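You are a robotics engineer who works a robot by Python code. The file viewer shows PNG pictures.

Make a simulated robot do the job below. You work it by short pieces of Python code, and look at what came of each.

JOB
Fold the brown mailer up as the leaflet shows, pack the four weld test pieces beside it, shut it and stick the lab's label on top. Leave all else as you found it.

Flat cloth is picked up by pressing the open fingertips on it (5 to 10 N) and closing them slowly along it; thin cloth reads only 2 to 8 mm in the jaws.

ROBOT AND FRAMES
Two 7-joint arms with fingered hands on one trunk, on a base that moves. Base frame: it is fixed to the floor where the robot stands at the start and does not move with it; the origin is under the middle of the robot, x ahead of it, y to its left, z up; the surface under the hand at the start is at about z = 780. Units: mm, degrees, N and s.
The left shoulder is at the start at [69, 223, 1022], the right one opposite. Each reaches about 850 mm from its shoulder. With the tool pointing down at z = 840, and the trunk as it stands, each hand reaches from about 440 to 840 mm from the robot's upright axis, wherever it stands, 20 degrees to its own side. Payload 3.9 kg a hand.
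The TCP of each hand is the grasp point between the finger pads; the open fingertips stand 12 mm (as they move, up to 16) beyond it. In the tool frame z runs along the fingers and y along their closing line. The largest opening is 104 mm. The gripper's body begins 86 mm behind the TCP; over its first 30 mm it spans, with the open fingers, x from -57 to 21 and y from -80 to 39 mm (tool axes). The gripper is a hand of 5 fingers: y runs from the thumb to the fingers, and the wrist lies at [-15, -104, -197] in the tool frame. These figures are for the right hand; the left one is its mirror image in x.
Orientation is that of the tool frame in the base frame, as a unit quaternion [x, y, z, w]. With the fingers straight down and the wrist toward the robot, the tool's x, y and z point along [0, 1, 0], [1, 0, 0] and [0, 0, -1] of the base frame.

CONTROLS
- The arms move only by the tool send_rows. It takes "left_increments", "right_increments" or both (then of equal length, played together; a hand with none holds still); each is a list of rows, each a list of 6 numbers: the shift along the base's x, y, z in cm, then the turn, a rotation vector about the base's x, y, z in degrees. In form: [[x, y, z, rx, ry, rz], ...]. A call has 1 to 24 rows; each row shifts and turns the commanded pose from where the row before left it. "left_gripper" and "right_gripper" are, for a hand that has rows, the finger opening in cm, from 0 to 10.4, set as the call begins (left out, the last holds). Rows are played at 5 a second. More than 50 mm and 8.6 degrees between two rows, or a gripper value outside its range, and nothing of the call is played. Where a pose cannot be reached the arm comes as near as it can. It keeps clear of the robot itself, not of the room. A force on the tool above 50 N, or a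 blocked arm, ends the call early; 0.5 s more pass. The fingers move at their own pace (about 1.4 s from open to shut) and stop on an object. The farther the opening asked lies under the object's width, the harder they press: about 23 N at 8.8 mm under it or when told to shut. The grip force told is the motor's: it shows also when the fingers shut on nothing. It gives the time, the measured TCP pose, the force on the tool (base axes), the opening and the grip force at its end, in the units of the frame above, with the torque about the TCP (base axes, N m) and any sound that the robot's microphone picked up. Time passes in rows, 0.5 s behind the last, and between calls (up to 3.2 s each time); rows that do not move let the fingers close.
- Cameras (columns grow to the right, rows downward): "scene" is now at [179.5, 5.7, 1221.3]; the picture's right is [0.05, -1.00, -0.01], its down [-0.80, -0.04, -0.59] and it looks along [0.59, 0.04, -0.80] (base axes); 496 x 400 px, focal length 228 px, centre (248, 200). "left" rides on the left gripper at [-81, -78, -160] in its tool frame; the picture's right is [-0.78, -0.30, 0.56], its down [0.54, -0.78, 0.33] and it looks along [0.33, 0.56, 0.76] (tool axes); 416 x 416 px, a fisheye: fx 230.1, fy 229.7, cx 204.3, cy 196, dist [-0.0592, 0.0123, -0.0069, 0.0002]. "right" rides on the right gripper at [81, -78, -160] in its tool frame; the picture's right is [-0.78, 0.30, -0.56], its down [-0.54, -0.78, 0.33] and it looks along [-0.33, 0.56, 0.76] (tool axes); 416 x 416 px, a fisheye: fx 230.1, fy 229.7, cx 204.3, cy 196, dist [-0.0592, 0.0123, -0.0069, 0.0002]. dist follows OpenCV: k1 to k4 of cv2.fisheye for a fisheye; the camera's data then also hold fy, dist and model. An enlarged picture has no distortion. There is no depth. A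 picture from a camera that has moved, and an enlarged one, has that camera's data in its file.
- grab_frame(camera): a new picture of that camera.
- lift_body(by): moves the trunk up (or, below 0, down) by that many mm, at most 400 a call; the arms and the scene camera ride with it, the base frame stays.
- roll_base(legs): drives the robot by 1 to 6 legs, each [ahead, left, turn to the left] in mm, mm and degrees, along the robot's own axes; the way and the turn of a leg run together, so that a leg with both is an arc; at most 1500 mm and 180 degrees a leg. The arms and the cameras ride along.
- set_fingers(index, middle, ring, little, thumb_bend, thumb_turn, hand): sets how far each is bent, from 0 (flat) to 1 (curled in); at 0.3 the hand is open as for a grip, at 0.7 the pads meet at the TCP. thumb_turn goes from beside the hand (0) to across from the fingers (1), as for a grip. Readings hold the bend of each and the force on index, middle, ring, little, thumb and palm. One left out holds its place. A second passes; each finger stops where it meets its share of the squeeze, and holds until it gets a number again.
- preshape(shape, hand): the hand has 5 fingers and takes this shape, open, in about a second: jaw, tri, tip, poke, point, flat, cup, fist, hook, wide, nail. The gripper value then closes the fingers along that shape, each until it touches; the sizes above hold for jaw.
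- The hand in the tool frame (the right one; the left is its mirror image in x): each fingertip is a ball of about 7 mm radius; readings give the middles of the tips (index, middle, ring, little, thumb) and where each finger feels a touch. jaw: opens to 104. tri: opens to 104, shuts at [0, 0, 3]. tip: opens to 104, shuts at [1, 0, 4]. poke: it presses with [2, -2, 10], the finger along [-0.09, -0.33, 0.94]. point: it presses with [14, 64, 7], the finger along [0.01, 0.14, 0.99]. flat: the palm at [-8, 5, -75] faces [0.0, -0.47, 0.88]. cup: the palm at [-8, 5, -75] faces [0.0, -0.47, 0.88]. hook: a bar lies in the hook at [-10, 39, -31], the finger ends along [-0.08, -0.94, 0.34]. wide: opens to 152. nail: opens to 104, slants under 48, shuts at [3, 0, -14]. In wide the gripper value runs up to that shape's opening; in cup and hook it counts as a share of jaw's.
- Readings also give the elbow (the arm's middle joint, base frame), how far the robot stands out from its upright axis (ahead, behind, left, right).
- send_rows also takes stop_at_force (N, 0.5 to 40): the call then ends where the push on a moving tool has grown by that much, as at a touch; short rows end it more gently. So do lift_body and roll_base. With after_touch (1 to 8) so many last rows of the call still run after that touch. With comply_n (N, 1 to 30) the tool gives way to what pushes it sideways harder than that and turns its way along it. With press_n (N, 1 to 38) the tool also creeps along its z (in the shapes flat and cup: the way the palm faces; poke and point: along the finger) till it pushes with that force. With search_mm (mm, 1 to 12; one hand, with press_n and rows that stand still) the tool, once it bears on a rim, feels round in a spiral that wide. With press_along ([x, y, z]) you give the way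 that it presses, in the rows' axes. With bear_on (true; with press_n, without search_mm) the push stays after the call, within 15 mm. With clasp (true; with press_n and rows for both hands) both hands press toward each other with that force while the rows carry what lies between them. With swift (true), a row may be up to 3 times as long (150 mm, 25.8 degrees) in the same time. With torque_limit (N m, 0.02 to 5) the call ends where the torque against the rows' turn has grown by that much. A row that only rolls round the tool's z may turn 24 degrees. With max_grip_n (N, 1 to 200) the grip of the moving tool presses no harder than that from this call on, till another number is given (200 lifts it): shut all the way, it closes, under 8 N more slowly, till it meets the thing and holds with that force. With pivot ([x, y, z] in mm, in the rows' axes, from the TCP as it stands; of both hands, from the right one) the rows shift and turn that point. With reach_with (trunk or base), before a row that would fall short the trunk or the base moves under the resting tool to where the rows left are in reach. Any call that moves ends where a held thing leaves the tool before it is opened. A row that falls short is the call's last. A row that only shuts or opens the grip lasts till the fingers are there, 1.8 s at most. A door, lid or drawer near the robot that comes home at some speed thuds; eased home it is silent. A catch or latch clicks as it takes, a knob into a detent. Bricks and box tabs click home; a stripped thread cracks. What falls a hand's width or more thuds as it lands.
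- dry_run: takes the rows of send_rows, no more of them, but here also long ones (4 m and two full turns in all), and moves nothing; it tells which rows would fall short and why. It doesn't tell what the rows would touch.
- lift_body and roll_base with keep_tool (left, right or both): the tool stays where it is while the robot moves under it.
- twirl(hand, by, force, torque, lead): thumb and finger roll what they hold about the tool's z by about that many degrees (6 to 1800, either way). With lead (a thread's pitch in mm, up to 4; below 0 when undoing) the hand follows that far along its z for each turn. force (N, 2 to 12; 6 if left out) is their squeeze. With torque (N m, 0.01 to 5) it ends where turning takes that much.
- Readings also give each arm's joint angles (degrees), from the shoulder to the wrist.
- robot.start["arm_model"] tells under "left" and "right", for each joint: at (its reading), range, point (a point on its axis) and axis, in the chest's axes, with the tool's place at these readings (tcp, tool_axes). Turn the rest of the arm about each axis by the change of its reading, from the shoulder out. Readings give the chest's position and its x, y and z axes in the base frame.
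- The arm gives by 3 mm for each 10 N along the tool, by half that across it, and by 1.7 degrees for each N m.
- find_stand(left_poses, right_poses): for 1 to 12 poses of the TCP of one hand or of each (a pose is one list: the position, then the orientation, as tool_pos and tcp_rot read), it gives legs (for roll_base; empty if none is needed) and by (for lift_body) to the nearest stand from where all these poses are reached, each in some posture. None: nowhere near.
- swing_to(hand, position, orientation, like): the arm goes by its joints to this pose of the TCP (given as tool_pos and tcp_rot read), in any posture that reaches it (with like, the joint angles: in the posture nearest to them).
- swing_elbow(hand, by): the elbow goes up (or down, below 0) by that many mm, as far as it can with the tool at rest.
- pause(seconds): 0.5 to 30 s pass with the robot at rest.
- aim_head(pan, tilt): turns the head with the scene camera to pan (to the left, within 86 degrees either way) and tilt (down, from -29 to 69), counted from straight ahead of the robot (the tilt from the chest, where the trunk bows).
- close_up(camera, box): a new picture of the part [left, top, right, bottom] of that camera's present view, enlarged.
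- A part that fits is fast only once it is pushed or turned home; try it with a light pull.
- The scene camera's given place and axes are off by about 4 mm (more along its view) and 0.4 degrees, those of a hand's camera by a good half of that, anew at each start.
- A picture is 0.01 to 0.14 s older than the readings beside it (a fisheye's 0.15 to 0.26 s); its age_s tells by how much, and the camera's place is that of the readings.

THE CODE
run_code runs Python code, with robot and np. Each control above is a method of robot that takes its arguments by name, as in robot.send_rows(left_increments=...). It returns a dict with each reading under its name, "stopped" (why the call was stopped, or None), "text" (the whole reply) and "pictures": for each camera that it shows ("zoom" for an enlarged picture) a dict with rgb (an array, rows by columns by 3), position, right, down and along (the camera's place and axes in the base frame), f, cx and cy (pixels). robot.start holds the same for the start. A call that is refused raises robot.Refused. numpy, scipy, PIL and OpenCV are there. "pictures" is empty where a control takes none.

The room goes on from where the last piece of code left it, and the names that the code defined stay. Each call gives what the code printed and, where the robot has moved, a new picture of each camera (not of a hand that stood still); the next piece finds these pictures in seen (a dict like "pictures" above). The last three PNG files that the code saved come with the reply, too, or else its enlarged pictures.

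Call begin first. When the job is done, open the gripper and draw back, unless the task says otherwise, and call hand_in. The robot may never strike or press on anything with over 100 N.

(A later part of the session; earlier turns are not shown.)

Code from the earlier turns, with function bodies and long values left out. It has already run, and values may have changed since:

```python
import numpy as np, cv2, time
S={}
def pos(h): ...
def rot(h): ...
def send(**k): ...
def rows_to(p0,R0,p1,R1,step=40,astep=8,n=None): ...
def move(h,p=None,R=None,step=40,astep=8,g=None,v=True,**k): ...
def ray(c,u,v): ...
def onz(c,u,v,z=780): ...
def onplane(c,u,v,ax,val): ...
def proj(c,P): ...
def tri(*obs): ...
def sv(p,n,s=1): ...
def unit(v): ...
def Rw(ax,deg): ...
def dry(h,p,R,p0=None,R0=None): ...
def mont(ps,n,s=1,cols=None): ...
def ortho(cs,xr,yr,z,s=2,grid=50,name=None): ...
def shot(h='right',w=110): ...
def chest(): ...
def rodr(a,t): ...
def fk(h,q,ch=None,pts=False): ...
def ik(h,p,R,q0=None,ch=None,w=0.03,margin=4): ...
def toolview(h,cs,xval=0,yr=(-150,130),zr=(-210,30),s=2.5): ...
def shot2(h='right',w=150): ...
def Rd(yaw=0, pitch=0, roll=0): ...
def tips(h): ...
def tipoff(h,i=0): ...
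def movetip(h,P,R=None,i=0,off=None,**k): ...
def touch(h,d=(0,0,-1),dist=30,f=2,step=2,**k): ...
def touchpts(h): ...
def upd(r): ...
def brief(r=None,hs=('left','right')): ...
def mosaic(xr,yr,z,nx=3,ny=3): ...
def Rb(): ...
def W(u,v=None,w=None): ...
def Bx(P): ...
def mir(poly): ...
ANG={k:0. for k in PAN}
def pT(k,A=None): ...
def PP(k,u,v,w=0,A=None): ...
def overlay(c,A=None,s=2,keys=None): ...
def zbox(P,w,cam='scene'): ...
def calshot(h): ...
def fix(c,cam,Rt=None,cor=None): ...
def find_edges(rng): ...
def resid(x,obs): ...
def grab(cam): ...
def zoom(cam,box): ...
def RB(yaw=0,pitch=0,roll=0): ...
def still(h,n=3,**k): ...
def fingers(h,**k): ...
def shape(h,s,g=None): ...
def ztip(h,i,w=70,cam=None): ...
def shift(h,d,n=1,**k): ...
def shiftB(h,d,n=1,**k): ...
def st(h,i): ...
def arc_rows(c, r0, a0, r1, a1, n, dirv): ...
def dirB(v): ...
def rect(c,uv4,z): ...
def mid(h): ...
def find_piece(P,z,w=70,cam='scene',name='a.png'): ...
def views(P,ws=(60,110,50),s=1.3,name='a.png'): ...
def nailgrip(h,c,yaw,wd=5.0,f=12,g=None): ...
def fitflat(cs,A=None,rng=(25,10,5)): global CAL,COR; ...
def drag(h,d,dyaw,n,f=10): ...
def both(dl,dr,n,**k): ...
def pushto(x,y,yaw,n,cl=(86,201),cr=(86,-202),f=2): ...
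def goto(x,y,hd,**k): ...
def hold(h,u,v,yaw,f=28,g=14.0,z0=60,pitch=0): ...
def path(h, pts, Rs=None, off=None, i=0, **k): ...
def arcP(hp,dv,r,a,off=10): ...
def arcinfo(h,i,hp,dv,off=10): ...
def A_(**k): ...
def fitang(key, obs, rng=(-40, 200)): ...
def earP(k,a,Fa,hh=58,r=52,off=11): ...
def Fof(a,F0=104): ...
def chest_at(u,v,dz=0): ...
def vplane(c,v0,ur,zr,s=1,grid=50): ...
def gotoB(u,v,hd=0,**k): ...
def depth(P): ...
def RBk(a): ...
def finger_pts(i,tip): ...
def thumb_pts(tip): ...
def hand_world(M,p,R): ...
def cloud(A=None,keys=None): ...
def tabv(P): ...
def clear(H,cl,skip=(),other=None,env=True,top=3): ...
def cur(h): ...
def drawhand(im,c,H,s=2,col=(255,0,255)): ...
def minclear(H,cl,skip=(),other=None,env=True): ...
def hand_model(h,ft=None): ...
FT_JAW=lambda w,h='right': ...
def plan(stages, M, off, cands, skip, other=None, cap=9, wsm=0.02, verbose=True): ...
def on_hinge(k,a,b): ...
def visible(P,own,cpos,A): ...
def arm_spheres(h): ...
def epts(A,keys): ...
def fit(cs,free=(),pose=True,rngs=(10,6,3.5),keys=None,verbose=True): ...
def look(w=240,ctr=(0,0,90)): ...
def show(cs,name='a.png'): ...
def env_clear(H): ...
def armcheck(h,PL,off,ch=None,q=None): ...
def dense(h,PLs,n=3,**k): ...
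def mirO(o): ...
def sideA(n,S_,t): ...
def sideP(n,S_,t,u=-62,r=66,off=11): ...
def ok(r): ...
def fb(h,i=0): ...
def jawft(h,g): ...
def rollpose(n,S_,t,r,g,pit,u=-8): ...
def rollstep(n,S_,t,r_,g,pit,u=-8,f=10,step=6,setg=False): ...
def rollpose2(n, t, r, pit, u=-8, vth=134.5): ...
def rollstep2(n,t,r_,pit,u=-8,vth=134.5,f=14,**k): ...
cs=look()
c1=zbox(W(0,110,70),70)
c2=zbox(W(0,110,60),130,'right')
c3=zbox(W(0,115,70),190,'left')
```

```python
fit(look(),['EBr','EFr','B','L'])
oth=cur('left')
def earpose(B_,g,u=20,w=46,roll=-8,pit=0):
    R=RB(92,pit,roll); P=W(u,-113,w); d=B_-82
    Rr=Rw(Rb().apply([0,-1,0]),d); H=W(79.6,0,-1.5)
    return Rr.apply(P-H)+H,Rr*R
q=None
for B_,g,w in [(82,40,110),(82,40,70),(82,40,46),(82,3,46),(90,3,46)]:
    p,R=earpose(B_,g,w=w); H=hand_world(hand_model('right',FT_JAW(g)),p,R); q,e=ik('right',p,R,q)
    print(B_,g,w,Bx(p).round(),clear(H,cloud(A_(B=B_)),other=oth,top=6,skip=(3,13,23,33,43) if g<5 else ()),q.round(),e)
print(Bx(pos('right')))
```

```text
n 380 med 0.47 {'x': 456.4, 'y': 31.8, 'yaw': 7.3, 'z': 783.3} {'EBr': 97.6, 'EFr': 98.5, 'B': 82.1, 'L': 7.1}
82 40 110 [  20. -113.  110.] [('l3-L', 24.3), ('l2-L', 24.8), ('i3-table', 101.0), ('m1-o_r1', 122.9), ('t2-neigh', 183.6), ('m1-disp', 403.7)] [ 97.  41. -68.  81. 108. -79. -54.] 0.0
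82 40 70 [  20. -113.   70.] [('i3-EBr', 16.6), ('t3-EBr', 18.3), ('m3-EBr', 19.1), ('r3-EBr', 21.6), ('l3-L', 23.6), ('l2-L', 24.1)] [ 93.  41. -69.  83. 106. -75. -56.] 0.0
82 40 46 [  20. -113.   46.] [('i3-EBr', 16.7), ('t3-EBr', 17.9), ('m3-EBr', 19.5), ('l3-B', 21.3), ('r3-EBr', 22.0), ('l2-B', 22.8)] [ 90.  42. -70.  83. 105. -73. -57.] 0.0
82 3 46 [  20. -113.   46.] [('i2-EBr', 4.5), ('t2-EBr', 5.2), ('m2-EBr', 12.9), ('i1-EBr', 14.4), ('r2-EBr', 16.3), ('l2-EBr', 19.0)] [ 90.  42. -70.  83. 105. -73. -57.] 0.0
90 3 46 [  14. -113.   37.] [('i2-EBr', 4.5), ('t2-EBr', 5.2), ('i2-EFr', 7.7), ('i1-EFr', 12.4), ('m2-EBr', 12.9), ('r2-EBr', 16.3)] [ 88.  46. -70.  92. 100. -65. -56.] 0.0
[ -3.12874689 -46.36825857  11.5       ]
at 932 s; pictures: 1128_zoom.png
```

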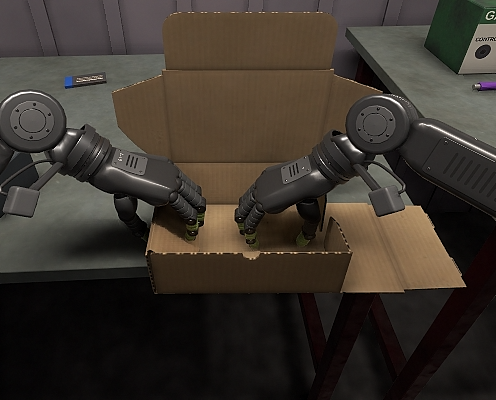

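```python
h='right'
ok(shiftB(h,[0,0,8],2)); fb('left',1)
ok(move(h,W(5,-48,105),RB(90,0,-4),g=4.0,v=False))
p,R=earpose(82,40,u=27,w=105); ok(move(h,p,R,v=False))
p,R=earpose(82,40,u=27,w=48); r=move(h,p,R,step=10,stop_at_force=3); fb('left',1)
cs=look(); fit(cs,['EBr','B','L']); show(cs)
```

```text
tip [-6.1 75.8 45.8] F [-1.  -4.   4.3] ff [3.6, 2.7, 0.4, 0.0, 0.0, 0.0]
right pos [498.  -76.9 830.6] tip [487.1 -42.9 825.3] F [-0.6, 0.2, -0.3] gap 54.3 ff [0.1, 0.1, 0.1, 0.1, 0.0, 0.0] J [91, 41, -69, 82, 105, -74, -58] touch None
tip [-6.3 79.6 43.8] F [ 0.6 -1.1  4.2] ff [2.8, 1.2, 0.6, 0.1, 1.2, 0.1]
n 444 med 0.61 {'x': 455.9, 'y': 35.1, 'yaw': 7.1, 'z': 783.3} {'EBr': 98.1, 'B': 82.2, 'L': 6.7}
at 940 s; pictures: scene, right, a.png
```

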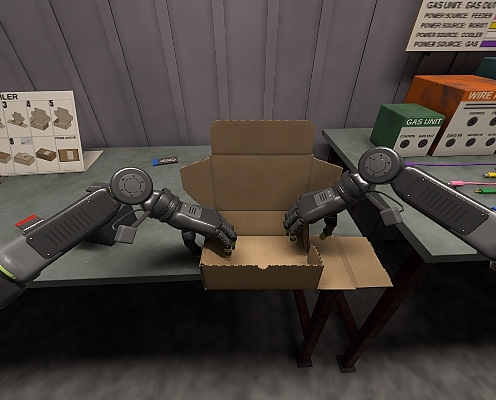

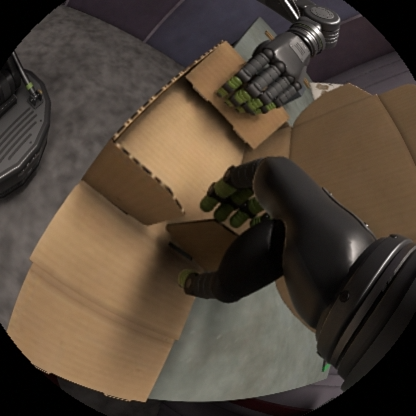

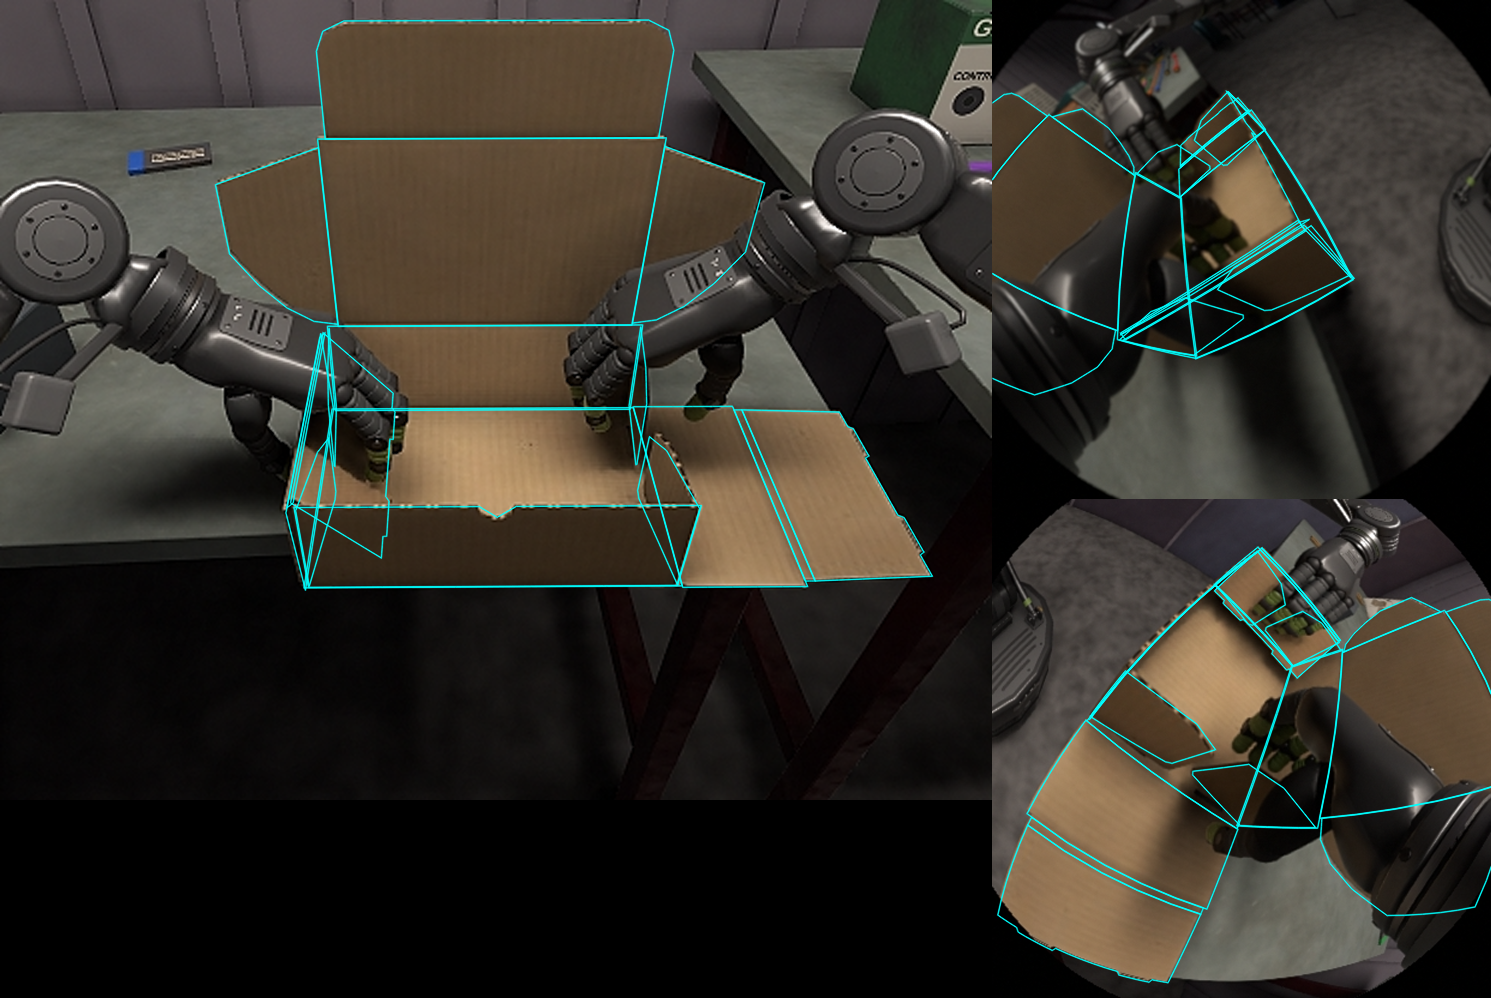

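```python
h='right'
p,R=earpose(82,40,u=27,w=48); move(h,p,R,v=False)
r=still(h,6,right_gripper=0.0,max_grip_n=200); brief(r,(h,)); fb('left',1)
for B_ in (85,87.5,90):
    p,R=earpose(B_,3,u=27,w=48); r=move(h,p,R,step=1.5,astep=1,stop_at_force=10,v=False); print(B_,r.get('stopped'),end=' '); fb(h,1); fb('left',1)
cs=look(); ANG['B']=88; fit(cs,['EBr','B','L','Sl','Rl','Il']); show(cs)
```

```text
right pos [498.  -75.5 831.9] tip [487.8 -72.1 826.7] F [-0.9, 1.3, -0.3] gap 0.4 ff [14.0, 6.2, 4.1, 0.1, 23.2, 0.0] J [91, 41, -69, 82, 105, -74, -57] touch [array([489.3, -75.8, 826.7]), array([510.3, -75.4, 830.3]), array([524. , -74.6, 835.2]), None, array([497.8, -78.5, 829.4])]
tip [-6.7 76.3 43.5] F [ 0.3 -0.4  4.7] ff [2.5, 1.4, 0.7, 0.1, 1.2, 0.0]
85 None tip [  37.1 -112.1   46.1] F [ 0.4 -0.5  4. ] ff [14.2, 6.4, 3.2, 0.0, 23.6, 0.1]
tip [-7.1 79.  42.2] F [-0.3  0.   4.6] ff [2.9, 1.5, 0.3, 0.0, 3.1, 0.0]
87.5 None tip [  36.6 -109.    47.4] F [ 3.7 -1.6 12.5] ff [16.2, 6.1, 3.0, 0.0, 25.7, 0.0]
tip [-6.6 81.1 41.1] F [1.1 0.4 4.1] ff [4.3, 2.7, 0.3, 0.0, 8.0, 0.0]
90 None tip [  33.8 -110.7   46.5] F [ 5.6 -2.  21. ] ff [18.9, 5.5, 2.2, 0.1, 28.6, 0.0]
tip [-6.7 82.  42.4] F [0.8 0.8 3.2] ff [3.4, 2.1, 0.8, 0.1, 7.1, 0.0]
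n 429 med 0.64 {'x': 452.7, 'y': 35.4, 'yaw': 5.9, 'z': 783.3} {'EBr': 99.0, 'B': 83.3, 'L': 6.1, 'Sl': 89.0, 'Rl': 54.4, 'Il': 92.4}
at 951 s; pictures: scene, right, left, a.png
```

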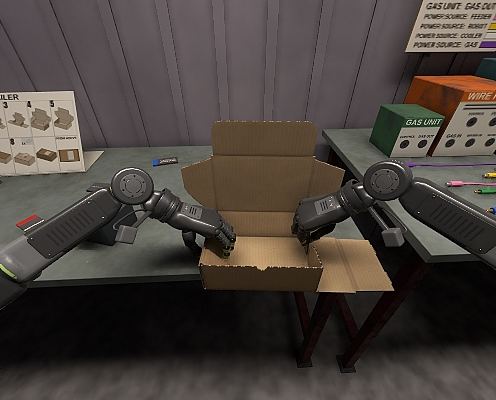

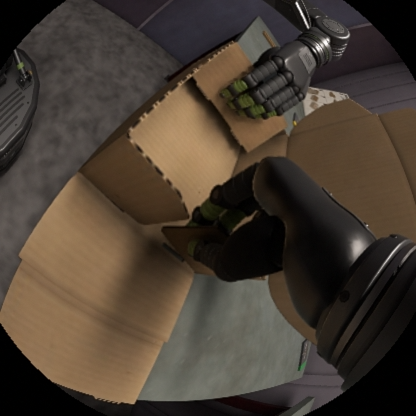

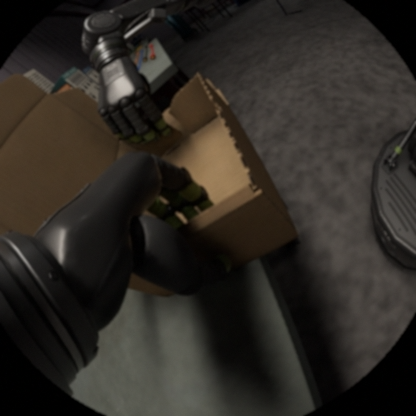

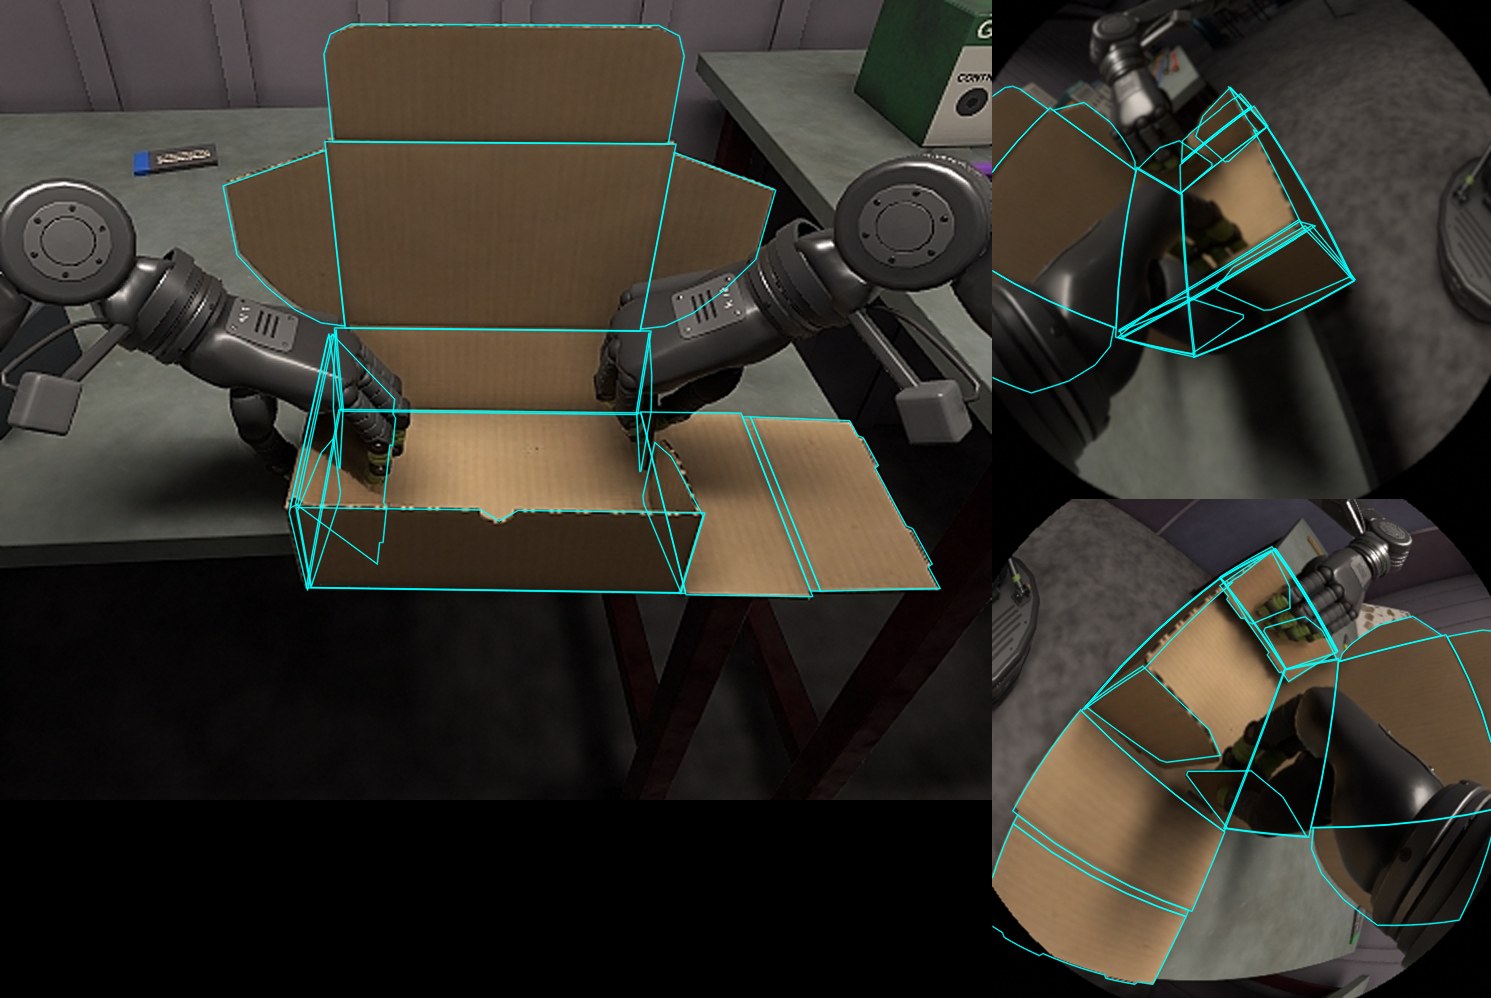

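```python
h='left'
r=still(h,3,left_gripper=5.4); fb('left',1); fb('right',1)
for t,pit in [(130,16),(118,18)]:
    p,R,g=rollpose2('l',t,52,pit,vth=136); r=move(h,p,R,step=4,astep=3,v=False,g=g/10+.1); print(t,end=' '); fb('left',1); fb('right',1)
cs=look(); ANG.update(B=87,Rl=55,Il=60); fit(cs,['EBr','B','L','Sl','Rl','Il']); show(cs)
```

```text
tip [-5.2 72.9 41.3] F [ 0.3 -1.2  0.4] ff [0.8, 0.1, 0.1, 0.1, 0.0, 0.0]
tip [  33.9 -108.2   39.1] F [-2.9  1.7  7.8] ff [11.2, 8.3, 2.6, 0.1, 21.4, 0.1]
130 tip [-9.7 70.3 55.9] F [ 0.6 -0.3  0.2] ff [0.3, 0.1, 0.0, 0.0, 0.0, 0.0]
tip [  35.9 -109.    36.1] F [-2.6  1.8  7.6] ff [12.1, 8.1, 2.0, 0.0, 21.2, 0.1]
118 tip [-7.3 68.6 64.3] F [-0.6  0.7  0.9] ff [0.1, 0.2, 0.0, 0.0, 0.0, 0.0]
tip [  36.3 -109.2   36.1] F [-1.1  0.9  7.6] ff [13.4, 8.5, 1.6, 0.0, 23.3, 0.1]
n 451 med 0.5 {'x': 456.7, 'y': 34.6, 'yaw': 6.0, 'z': 783.3} {'EBr': 100.8, 'B': 87.3, 'L': 13.4, 'Sl': 87.4, 'Rl': 35.1, 'Il': 86.8}
at 956 s; pictures: scene, right, left, a.png
```

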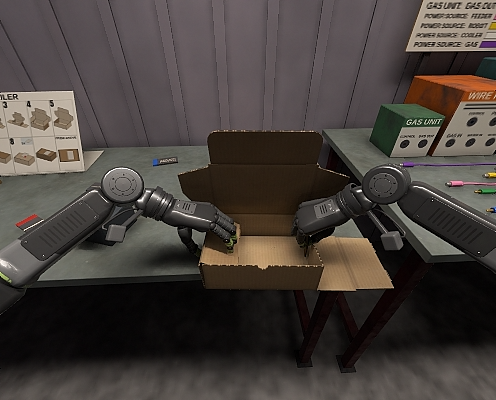

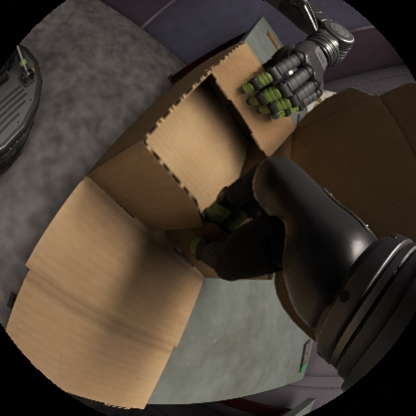

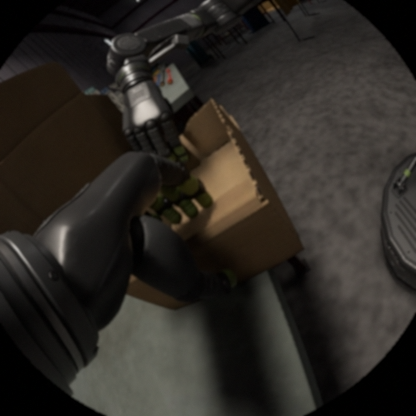

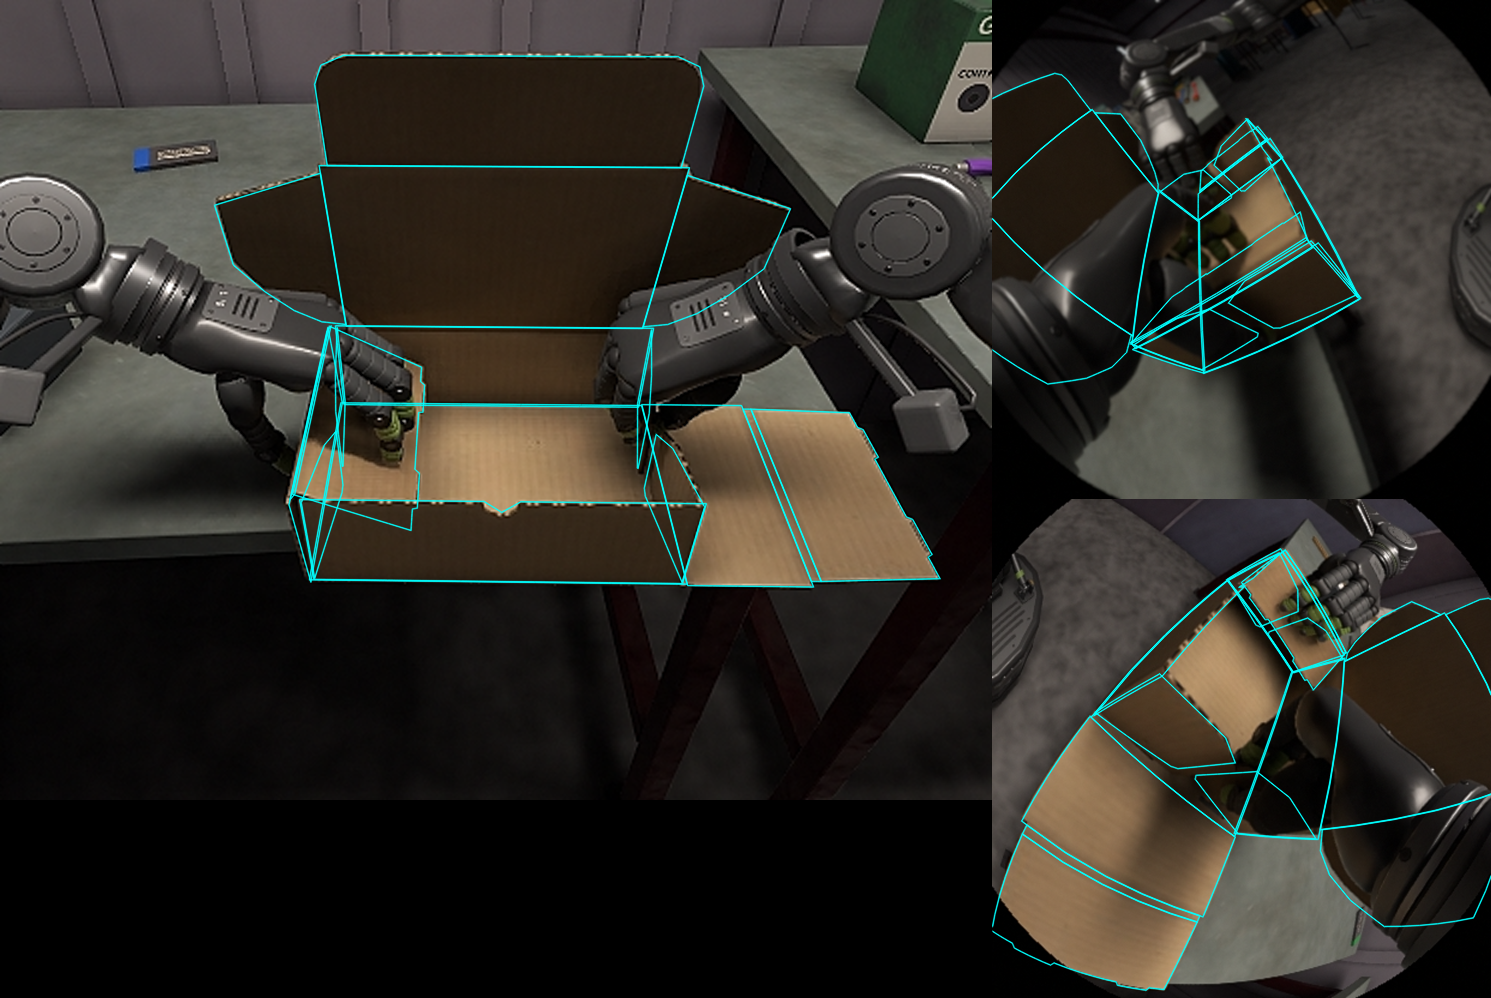

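```python
r=shiftB('right',[-1.5,0,-2.5],2); fb('right',1)
cs=look(); fit(cs,['EBr','B','L','Sl','Rl','Il'],rngs=(6,3.5))
for t,pit in [(128,17),(137,14),(145,12),(152,10)]:
    r=rollstep2('l',t,52,pit,vth=134,f=8)
    if r.get('stopped') or np.linalg.norm(S['left_force'])>10: break
fb('right',1)
cs=look(); ANG.update(Rl=65,Il=85); fit(cs,['Sl','Rl','Il','F','B','L']); show(cs)
```

```text
tip [  32.6 -107.8   36.2] F [ 1.3  0.1 10. ] ff [11.9, 8.5, 1.5, 0.1, 22.0, 0.0]
n 443 med 0.52 {'x': 456.9, 'y': 34.6, 'yaw': 6.0, 'z': 783.3} {'EBr': 100.5, 'B': 86.5, 'L': 14.4, 'Sl': 87.3, 'Rl': 36.2, 'Il': 86.3}
128 g 50.6 46.2 th [-19.8 133.3  36.5] tip [-9.1 73.5 54.4] F [ 0.   1.9 -0.4] ff [0.1, 0.1, 0.1, 0.0, 1.4, 0.1]
  | stopped in row 2 (left hand): the held thing left the tool; the commanded pose is now the measured one
left pos [426.4 137.4 830.1] tip [424.2 105.4 833.8] F [-0.6, 0.4, -0.3] gap 49.0 ff [0.4, 0.3, 0.0, 0.1, 0.1, 0.1] J [81, 37, -60, 86, 110, -70, -50] touch None
tip [  32.3 -107.8   35.8] F [ 0.2 -0.1  1.6] ff [11.5, 7.5, 1.0, 0.1, 20.0, 0.1]
n 433 med 0.44 {'x': 456.9, 'y': 34.5, 'yaw': 6.2, 'z': 783.3} {'Sl': 86.5, 'Rl': 50.2, 'Il': 86.3, 'F': 91.2, 'B': 88.0, 'L': 12.1}
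at 962 s; pictures: scene, left, a.png
```

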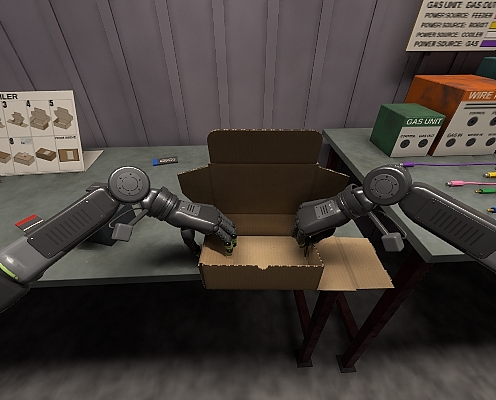

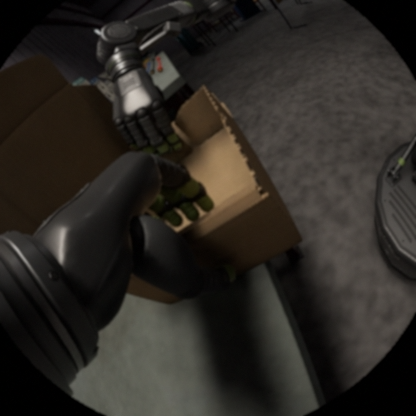

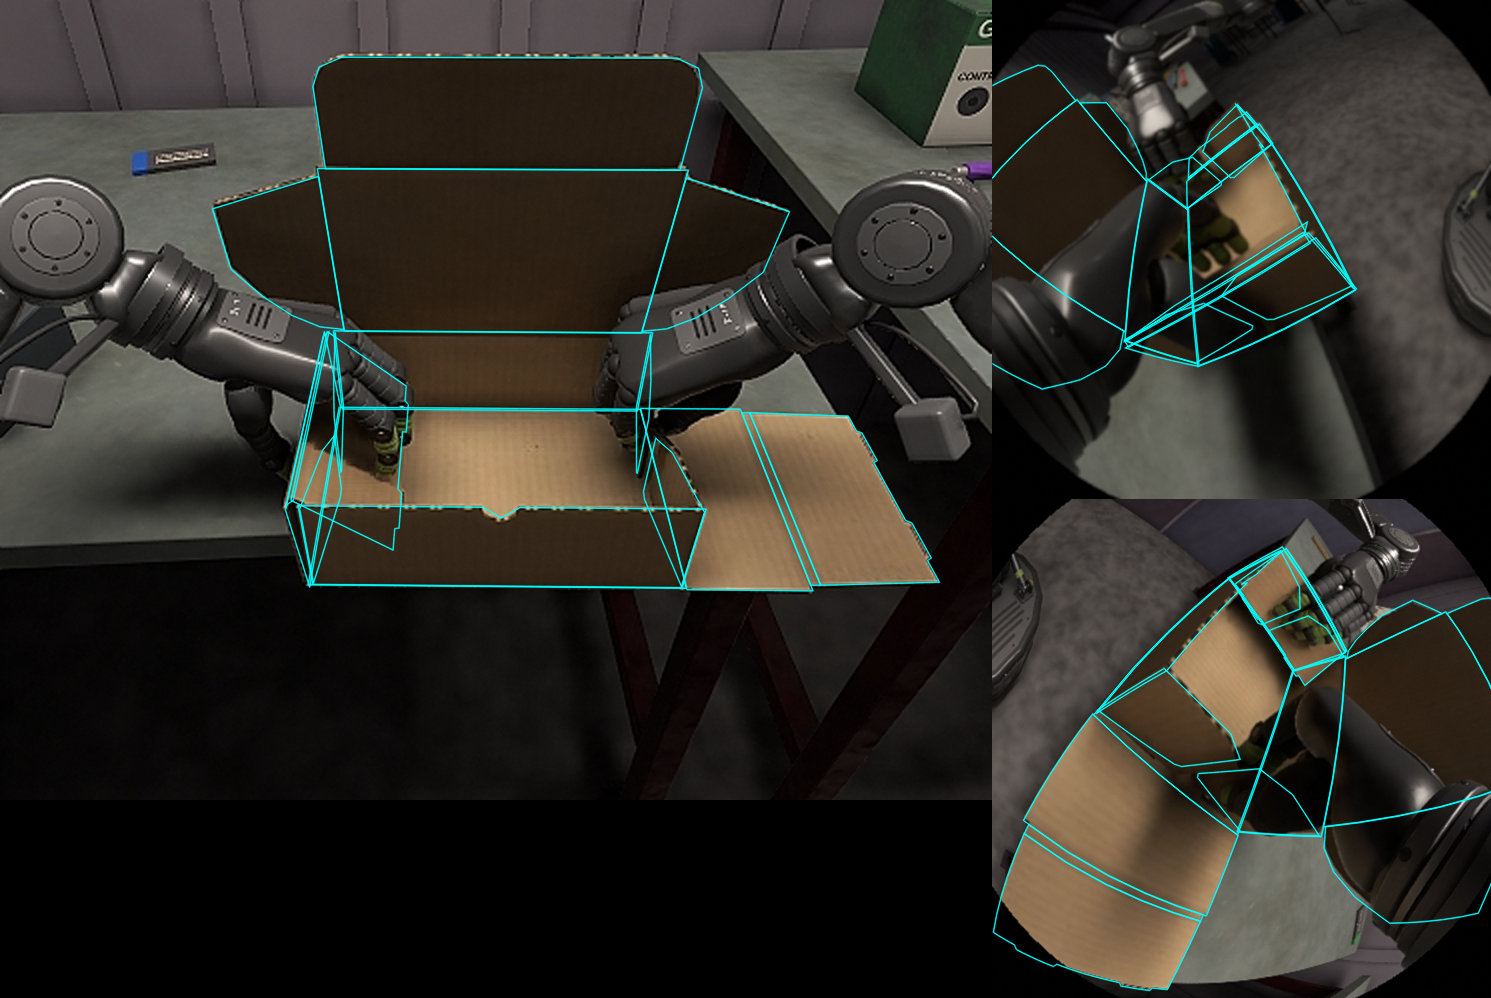

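```python
def rollstep2(n,t,r_,pit,u=-8,vth=134.5,f=14,**k):
    h='left' if n=='l' else 'right'
    p,R,g=rollpose2(n,t,r_,pit,u,vth)
    for _ in range(3):
        r=move(h,p,R,step=5,astep=3,v=False,stop_at_force=f)
        if not(r.get('stopped') and 'held thing' in r['text']): break
    if r.get('stopped'): brief(r,(h,)); return r
    if abs(S[h+'_finger_gap']-g)>3.2: still(h,3,**{h+'_gripper':max(0,g)/10},**k)
    print(t,'g',round(g,1),S[h+'_finger_gap'],S[h+'_gripper_force'],'th',Bx(tips(h)[4]).round(1),end=' '); fb(h,1); brief(r,())
    return r
for t,pit in [(137,14),(145,12),(152,10),(158,9)]:
    r=rollstep2('l',t,52,pit,vth=133.5,f=8)
    if r.get('stopped') or np.linalg.norm(S['left_force'])>10: break
fb('right',1)
cs=look(); ANG.update(Rl=70,Il=88); fit(cs,['Sl','Rl','Il','F','B','L']); show(cs)
```

```text
137 g 44.4 41.3 0.5 th [-19.1 131.2  35.5] tip [-7.5 77.2 49.1] F [-0.4  1.3 -0.2] ff [0.0, 0.1, 0.6, 0.0, 1.1, 0.0]
145 g 39.0 37.0 1.3 th [-19.5 130.8  34.6] tip [-9.4 79.1 44.3] F [-0.8  1.2 -0.3] ff [0.9, 0.0, 0.1, 0.1, 1.3, 0.1]
152 g 33.7 30.0 0.9 th [-18.8 129.1  33. ] tip [-7.7 85.7 41. ] F [-0.3 -0.5 -0.5] ff [0.6, 0.4, 0.2, 0.0, 0.5, 0.0]
158 g 28.9 24.7 0.3 th [-21.1 130.2  31.2] tip [-8.9 92.1 35.8] F [-0.7 -1.   1. ] ff [0.7, 0.4, 0.0, 0.5, 0.4, 0.0]
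tip [  30.5 -109.4   36.5] F [ 0.7 -0.7  1.3] ff [11.0, 6.4, 1.8, 0.0, 19.7, 0.1]
n 426 med 0.6 {'x': 455.0, 'y': 31.6, 'yaw': 6.0, 'z': 783.3} {'Sl': 88.5, 'Rl': 75.0, 'Il': 88.4, 'F': 91.7, 'B': 88.0, 'L': 11.7}
at 973 s; pictures: scene, left, a.png
```

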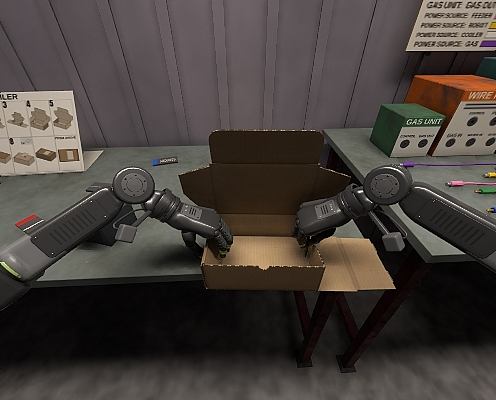

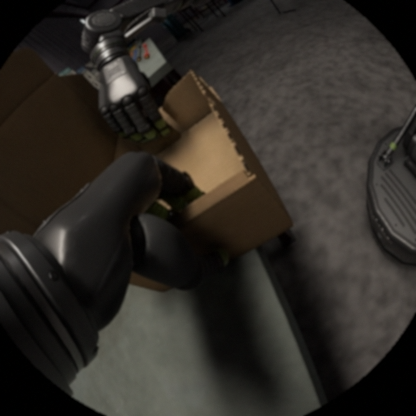

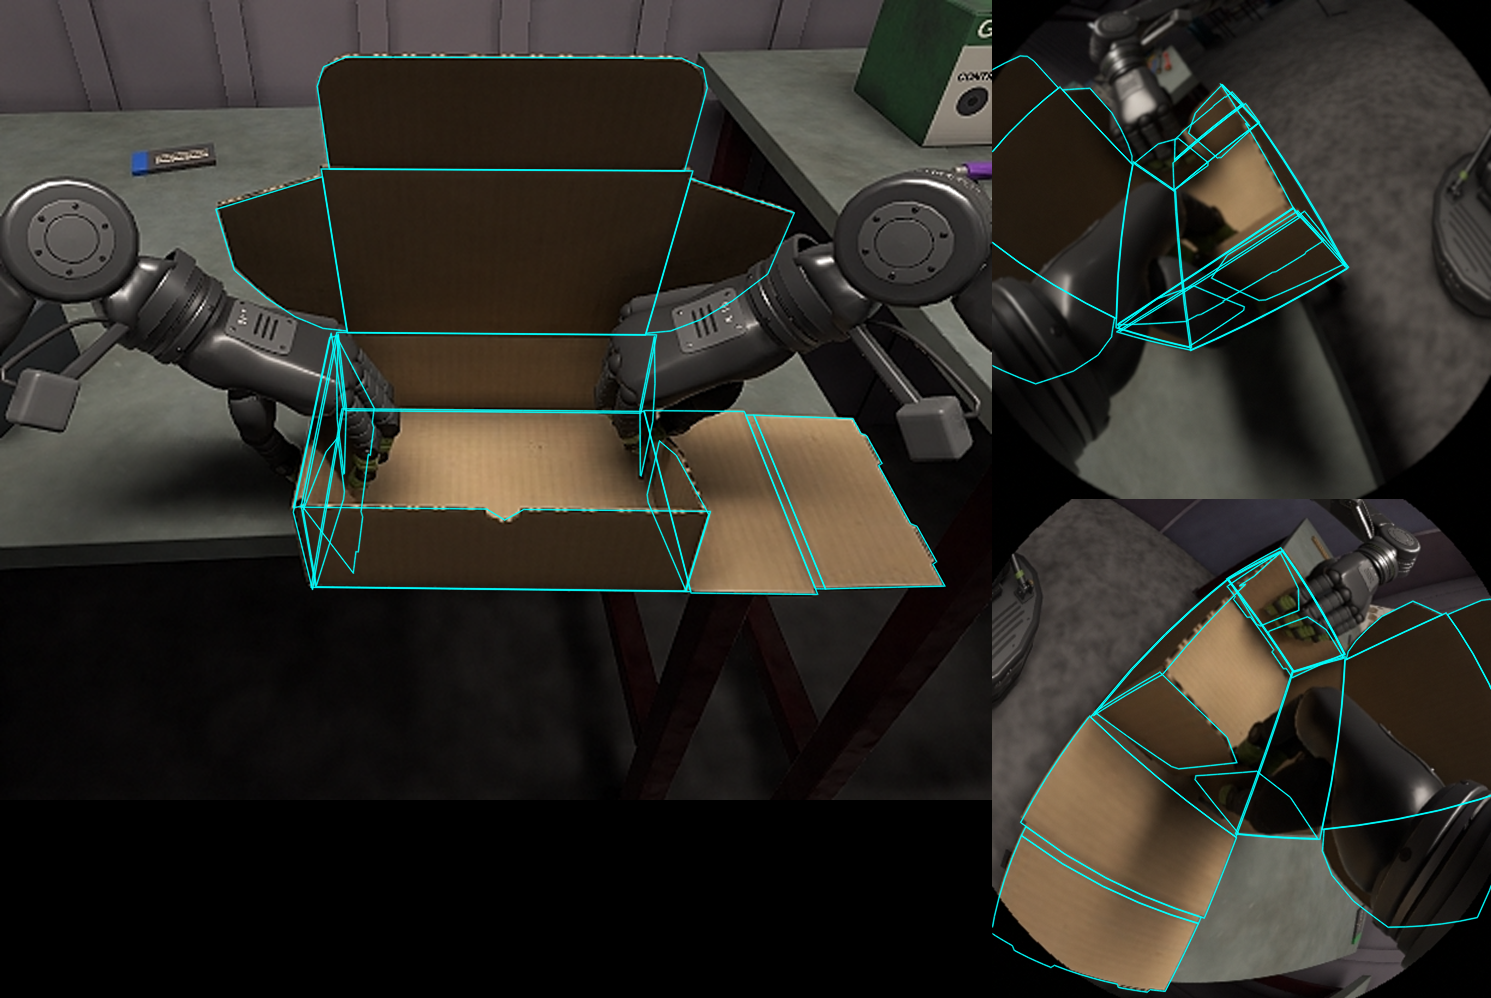

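```python
h='left'
for t,pit,g in [(165,7,2.0),(171,5,1.4),(177,3,0.8),(180,2,0.0)]:
    p,R,g_=rollpose2('l',t,54,pit,vth=133)
    r=move(h,p,R,step=4,astep=2,v=False); brief(r,())
    r=still(h,4,left_gripper=g); brief(r,()); print(t,S[h+'_finger_gap'],S[h+'_gripper_force'],'th',Bx(tips(h)[4]).round(1),end=' '); fb(h,1)
fb('right',1)
cs=look(); ANG.update(Rl=88,Il=90); fit(cs,['Sl','Rl','Il','F','B','L']); show(cs)
```

```text
165 20.7 1.6 th [-17.  129.2  27.5] tip [-6.  96.5 31.4] F [-0.6 -0.9 -0.5] ff [0.5, 0.1, 0.0, 0.5, 1.2, 0.0]
171 15.6 6.4 th [-20.4 127.   31. ] tip [ -9.6 103.   31.5] F [-0.2  0.3 -0.4] ff [2.6, 1.0, 0.0, 0.5, 4.4, 0.0]
177 11.1 9.3 th [-17.7 127.   26.6] tip [ -6.9 105.8  26. ] F [-0.3  1.6  0.3] ff [2.7, 0.8, 0.0, 0.7, 5.1, 0.0]
180 6.3 23.0 th [-18.3 129.2  30.4] tip [ -6.9 111.9  31. ] F [-0.5  0.1  0.2] ff [10.7, 5.2, 2.5, 2.2, 20.3, 0.0]
tip [  35.7 -104.1   36.8] F [0.2 0.5 0.5] ff [8.3, 7.3, 1.8, 0.1, 17.0, 0.1]
n 440 med 0.73 {'x': 453.9, 'y': 32.0, 'yaw': 7.1, 'z': 783.3} {'Sl': 89.0, 'Rl': 89.2, 'Il': 93.5, 'F': 92.0, 'B': 89.3, 'L': 10.1}
at 983 s; pictures: scene, left, a.png
```

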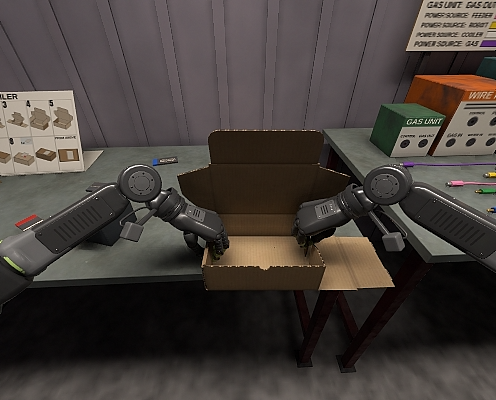

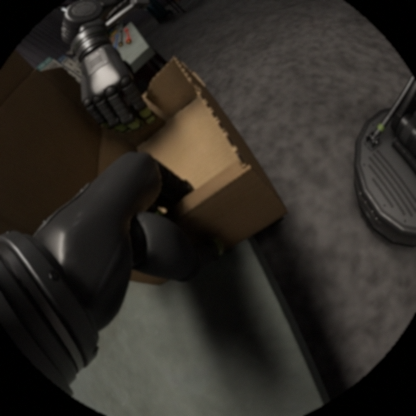

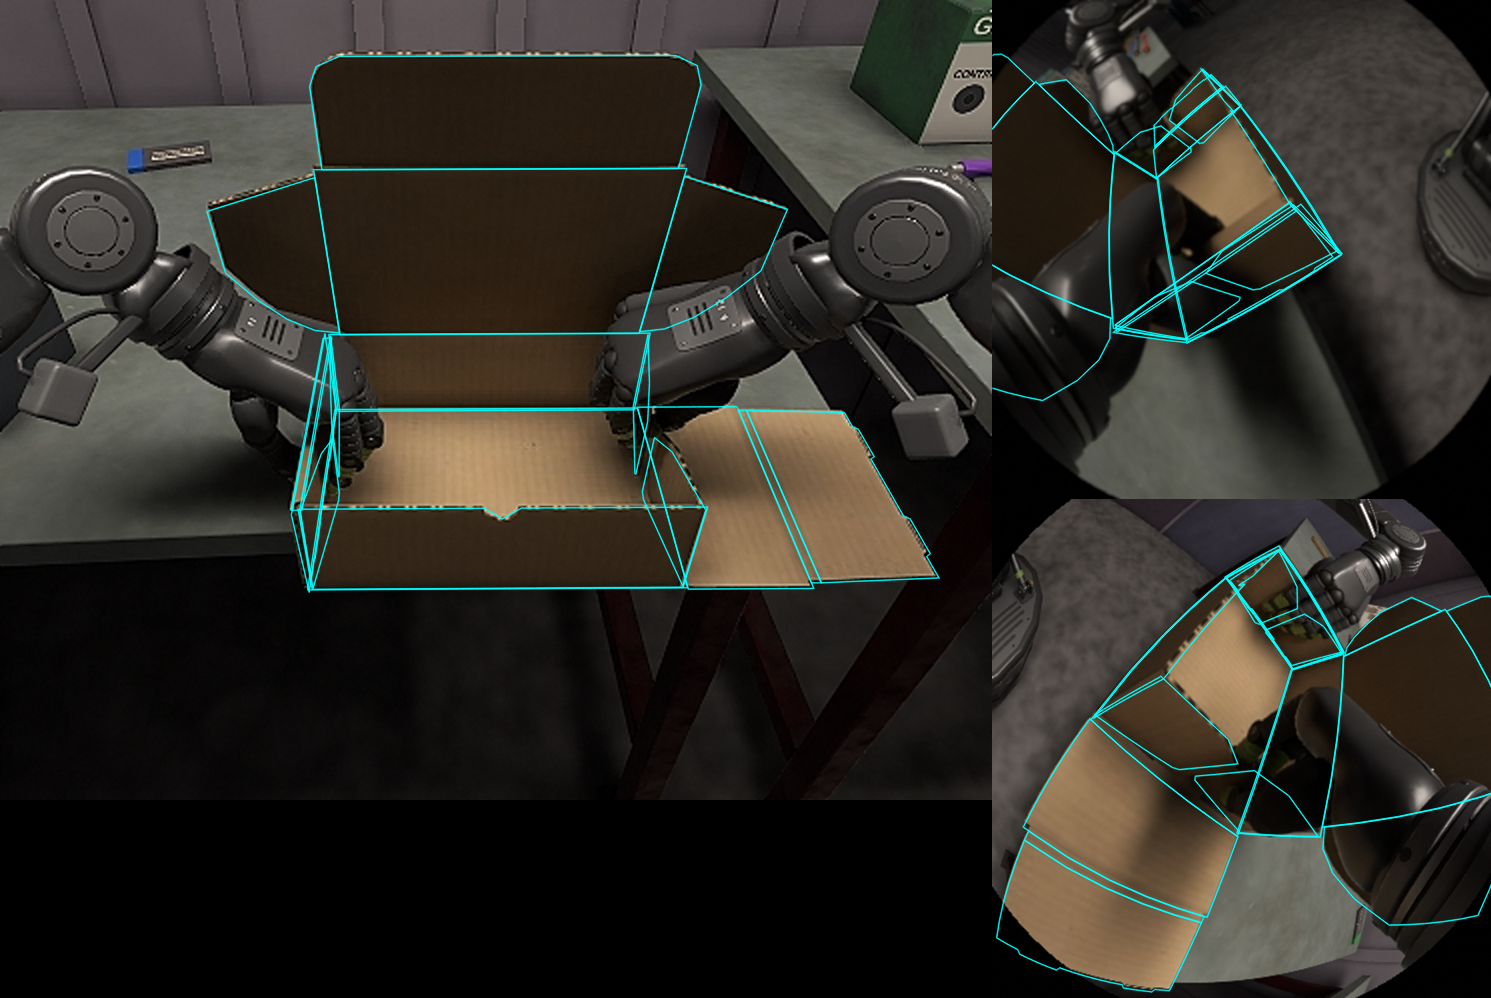

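```python
print(r['text']); print([k for k in S if not k.startswith(('left','right','stopped'))])
c1=zbox(W(-20,115,25),60); c2=zbox(W(0,115,25),90,'right'); c3=zbox(W(-40,120,50),190,'left')
mont([c1,c2,c3],'a.png',s=1.3)
```

```text
clock: 983.1
left_tool_pos: [423.5, 150.6, 815.9]
left_tcp_rot: [0.998, 0.054, 0.002, 0.019]
left_force: [-0.5, 0.0, 0.2]
left_mean force: [-0.57, -0.09, -0.04]
left_ft_torque: [0.03, 0.01, -0.17]
left_finger_gap: 6.3
left_gripper_force: 23.0
left_shape: jaw
left_bend: [0.68, 0.68, 0.68, 0.69, 0.69, 1.0]
left_finger forces: [10.7, 5.2, 2.5, 2.2, 20.3, 0.0]
left_fingertips: [[-4.3, 10.7, 3.8], [11.8, 9.7, 2.0], [28.1, 10.6, 0.1], [43.1, 10.7, -11.5], [0.5, -7.6, 1.9]]
left_touch: [[-3.9, 5.6, 2.9], [11.7, 6.5, 3.3], [28.5, 6.2, 0.2], [42.6, 5.9, -11.7], [0.9, -2.8, 0.9]]
left_joint angles: [84.8, 35.5, -65.0, 87.6, 101.8, -74.9, -44.5]
left_elbow: [185.1, 436.2, 943.2]
right_tool_pos: [489.0, -74.4, 820.4]
right_tcp_rot: [-0.081, 0.987, 0.011, 0.142]
right_force: [0.1, 0.5, 0.5]
right_mean force: [0.51, -0.28, 0.07]
right_ft_torque: [0.02, 0.03, 0.02]
right_finger_gap: 0.4
right_gripper_force: 23.1
right_shape: jaw
right_bend: [0.7, 0.71, 0.71, 0.71, 0.7, 1.0]
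right_finger forces: [8.3, 7.3, 1.8, 0.1, 17.0, 0.1]
right_fingertips: [[4.2, 6.8, 3.9], [-12.6, 4.1, 4.0], [-28.0, 1.5, 1.0], [-41.6, 3.1, -12.4], [-0.8, -6.6, 2.3]]
right_touch: [[6.0, 2.9, 4.4], [-10.7, -1.6, 2.9], [-27.1, -3.3, -0.4], -, [-2.0, -2.2, 2.0]]
right_joint angles: [87.1, 46.0, -68.5, 92.6, 99.0, -65.5, -56.1]
right_elbow: [260.3, -405.1, 966.3]
left joints allow a turn about the tool's z of: [130.0, -220.0]
trunk travel left (down, up): [-147.0, 244.0]
robot x, y, heading: [-98.5, -6.6, 7.1]
stands out: [621.0, 432.0, 477.0, 523.0]
chest position: [-64.5, 3.0, 1026.4]
chest axes: [[0.9687, 0.1258, -0.2138], [-0.1287, 0.9917, 0.0003], [0.212, 0.0272, 0.9769]]
head pan, tilt: [-0.1, 25.0]
['taken', 'clock', 'trunk travel left (down, up)', 'robot x, y, heading', 'stands out', 'chest position', 'chest axes', 'head pan, tilt']
at 983 s; pictures: a.png
```

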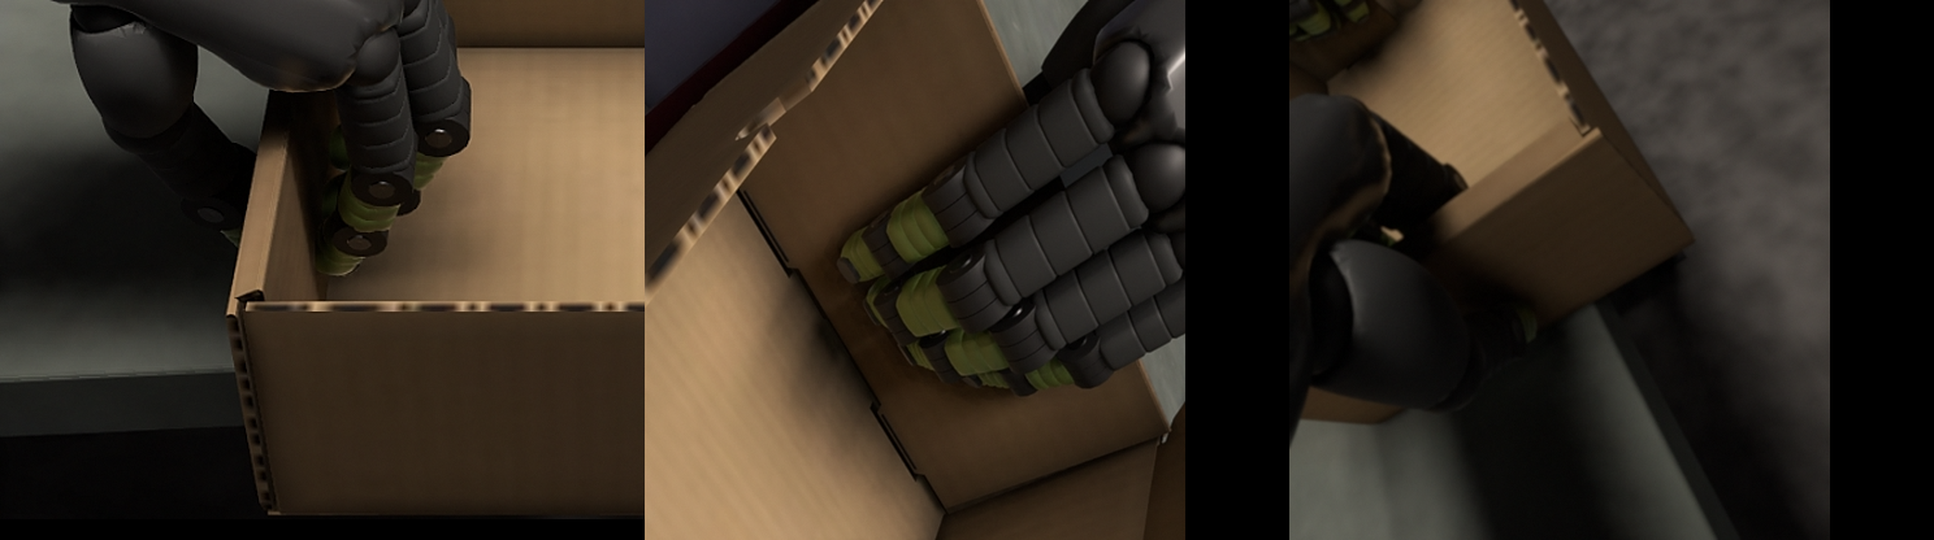

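```python
r=still('left',5,left_gripper=3.4); brief(r,('left',))
c1=zbox(W(-20,115,25),60); c2=zbox(W(0,115,25),90,'right'); c3=zbox(W(0,118,5),60,'right')
mont([c1,c2,c3],'a.png',s=1.3)
```

```text
left pos [423.6 150.4 816.1] tip [420.5 125.9 813.9] F [0.2, -1.2, -0.8] gap 34.6 ff [0.4, 0.5, 0.0, 0.1, 0.0, 0.1] J [85, 36, -65, 88, 102, -75, -44] touch [array([419.5, 132.1, 811.4]), array([437.7, 133.9, 810.9]), None, None, None]
at 986 s; pictures: scene, left, a.png
```

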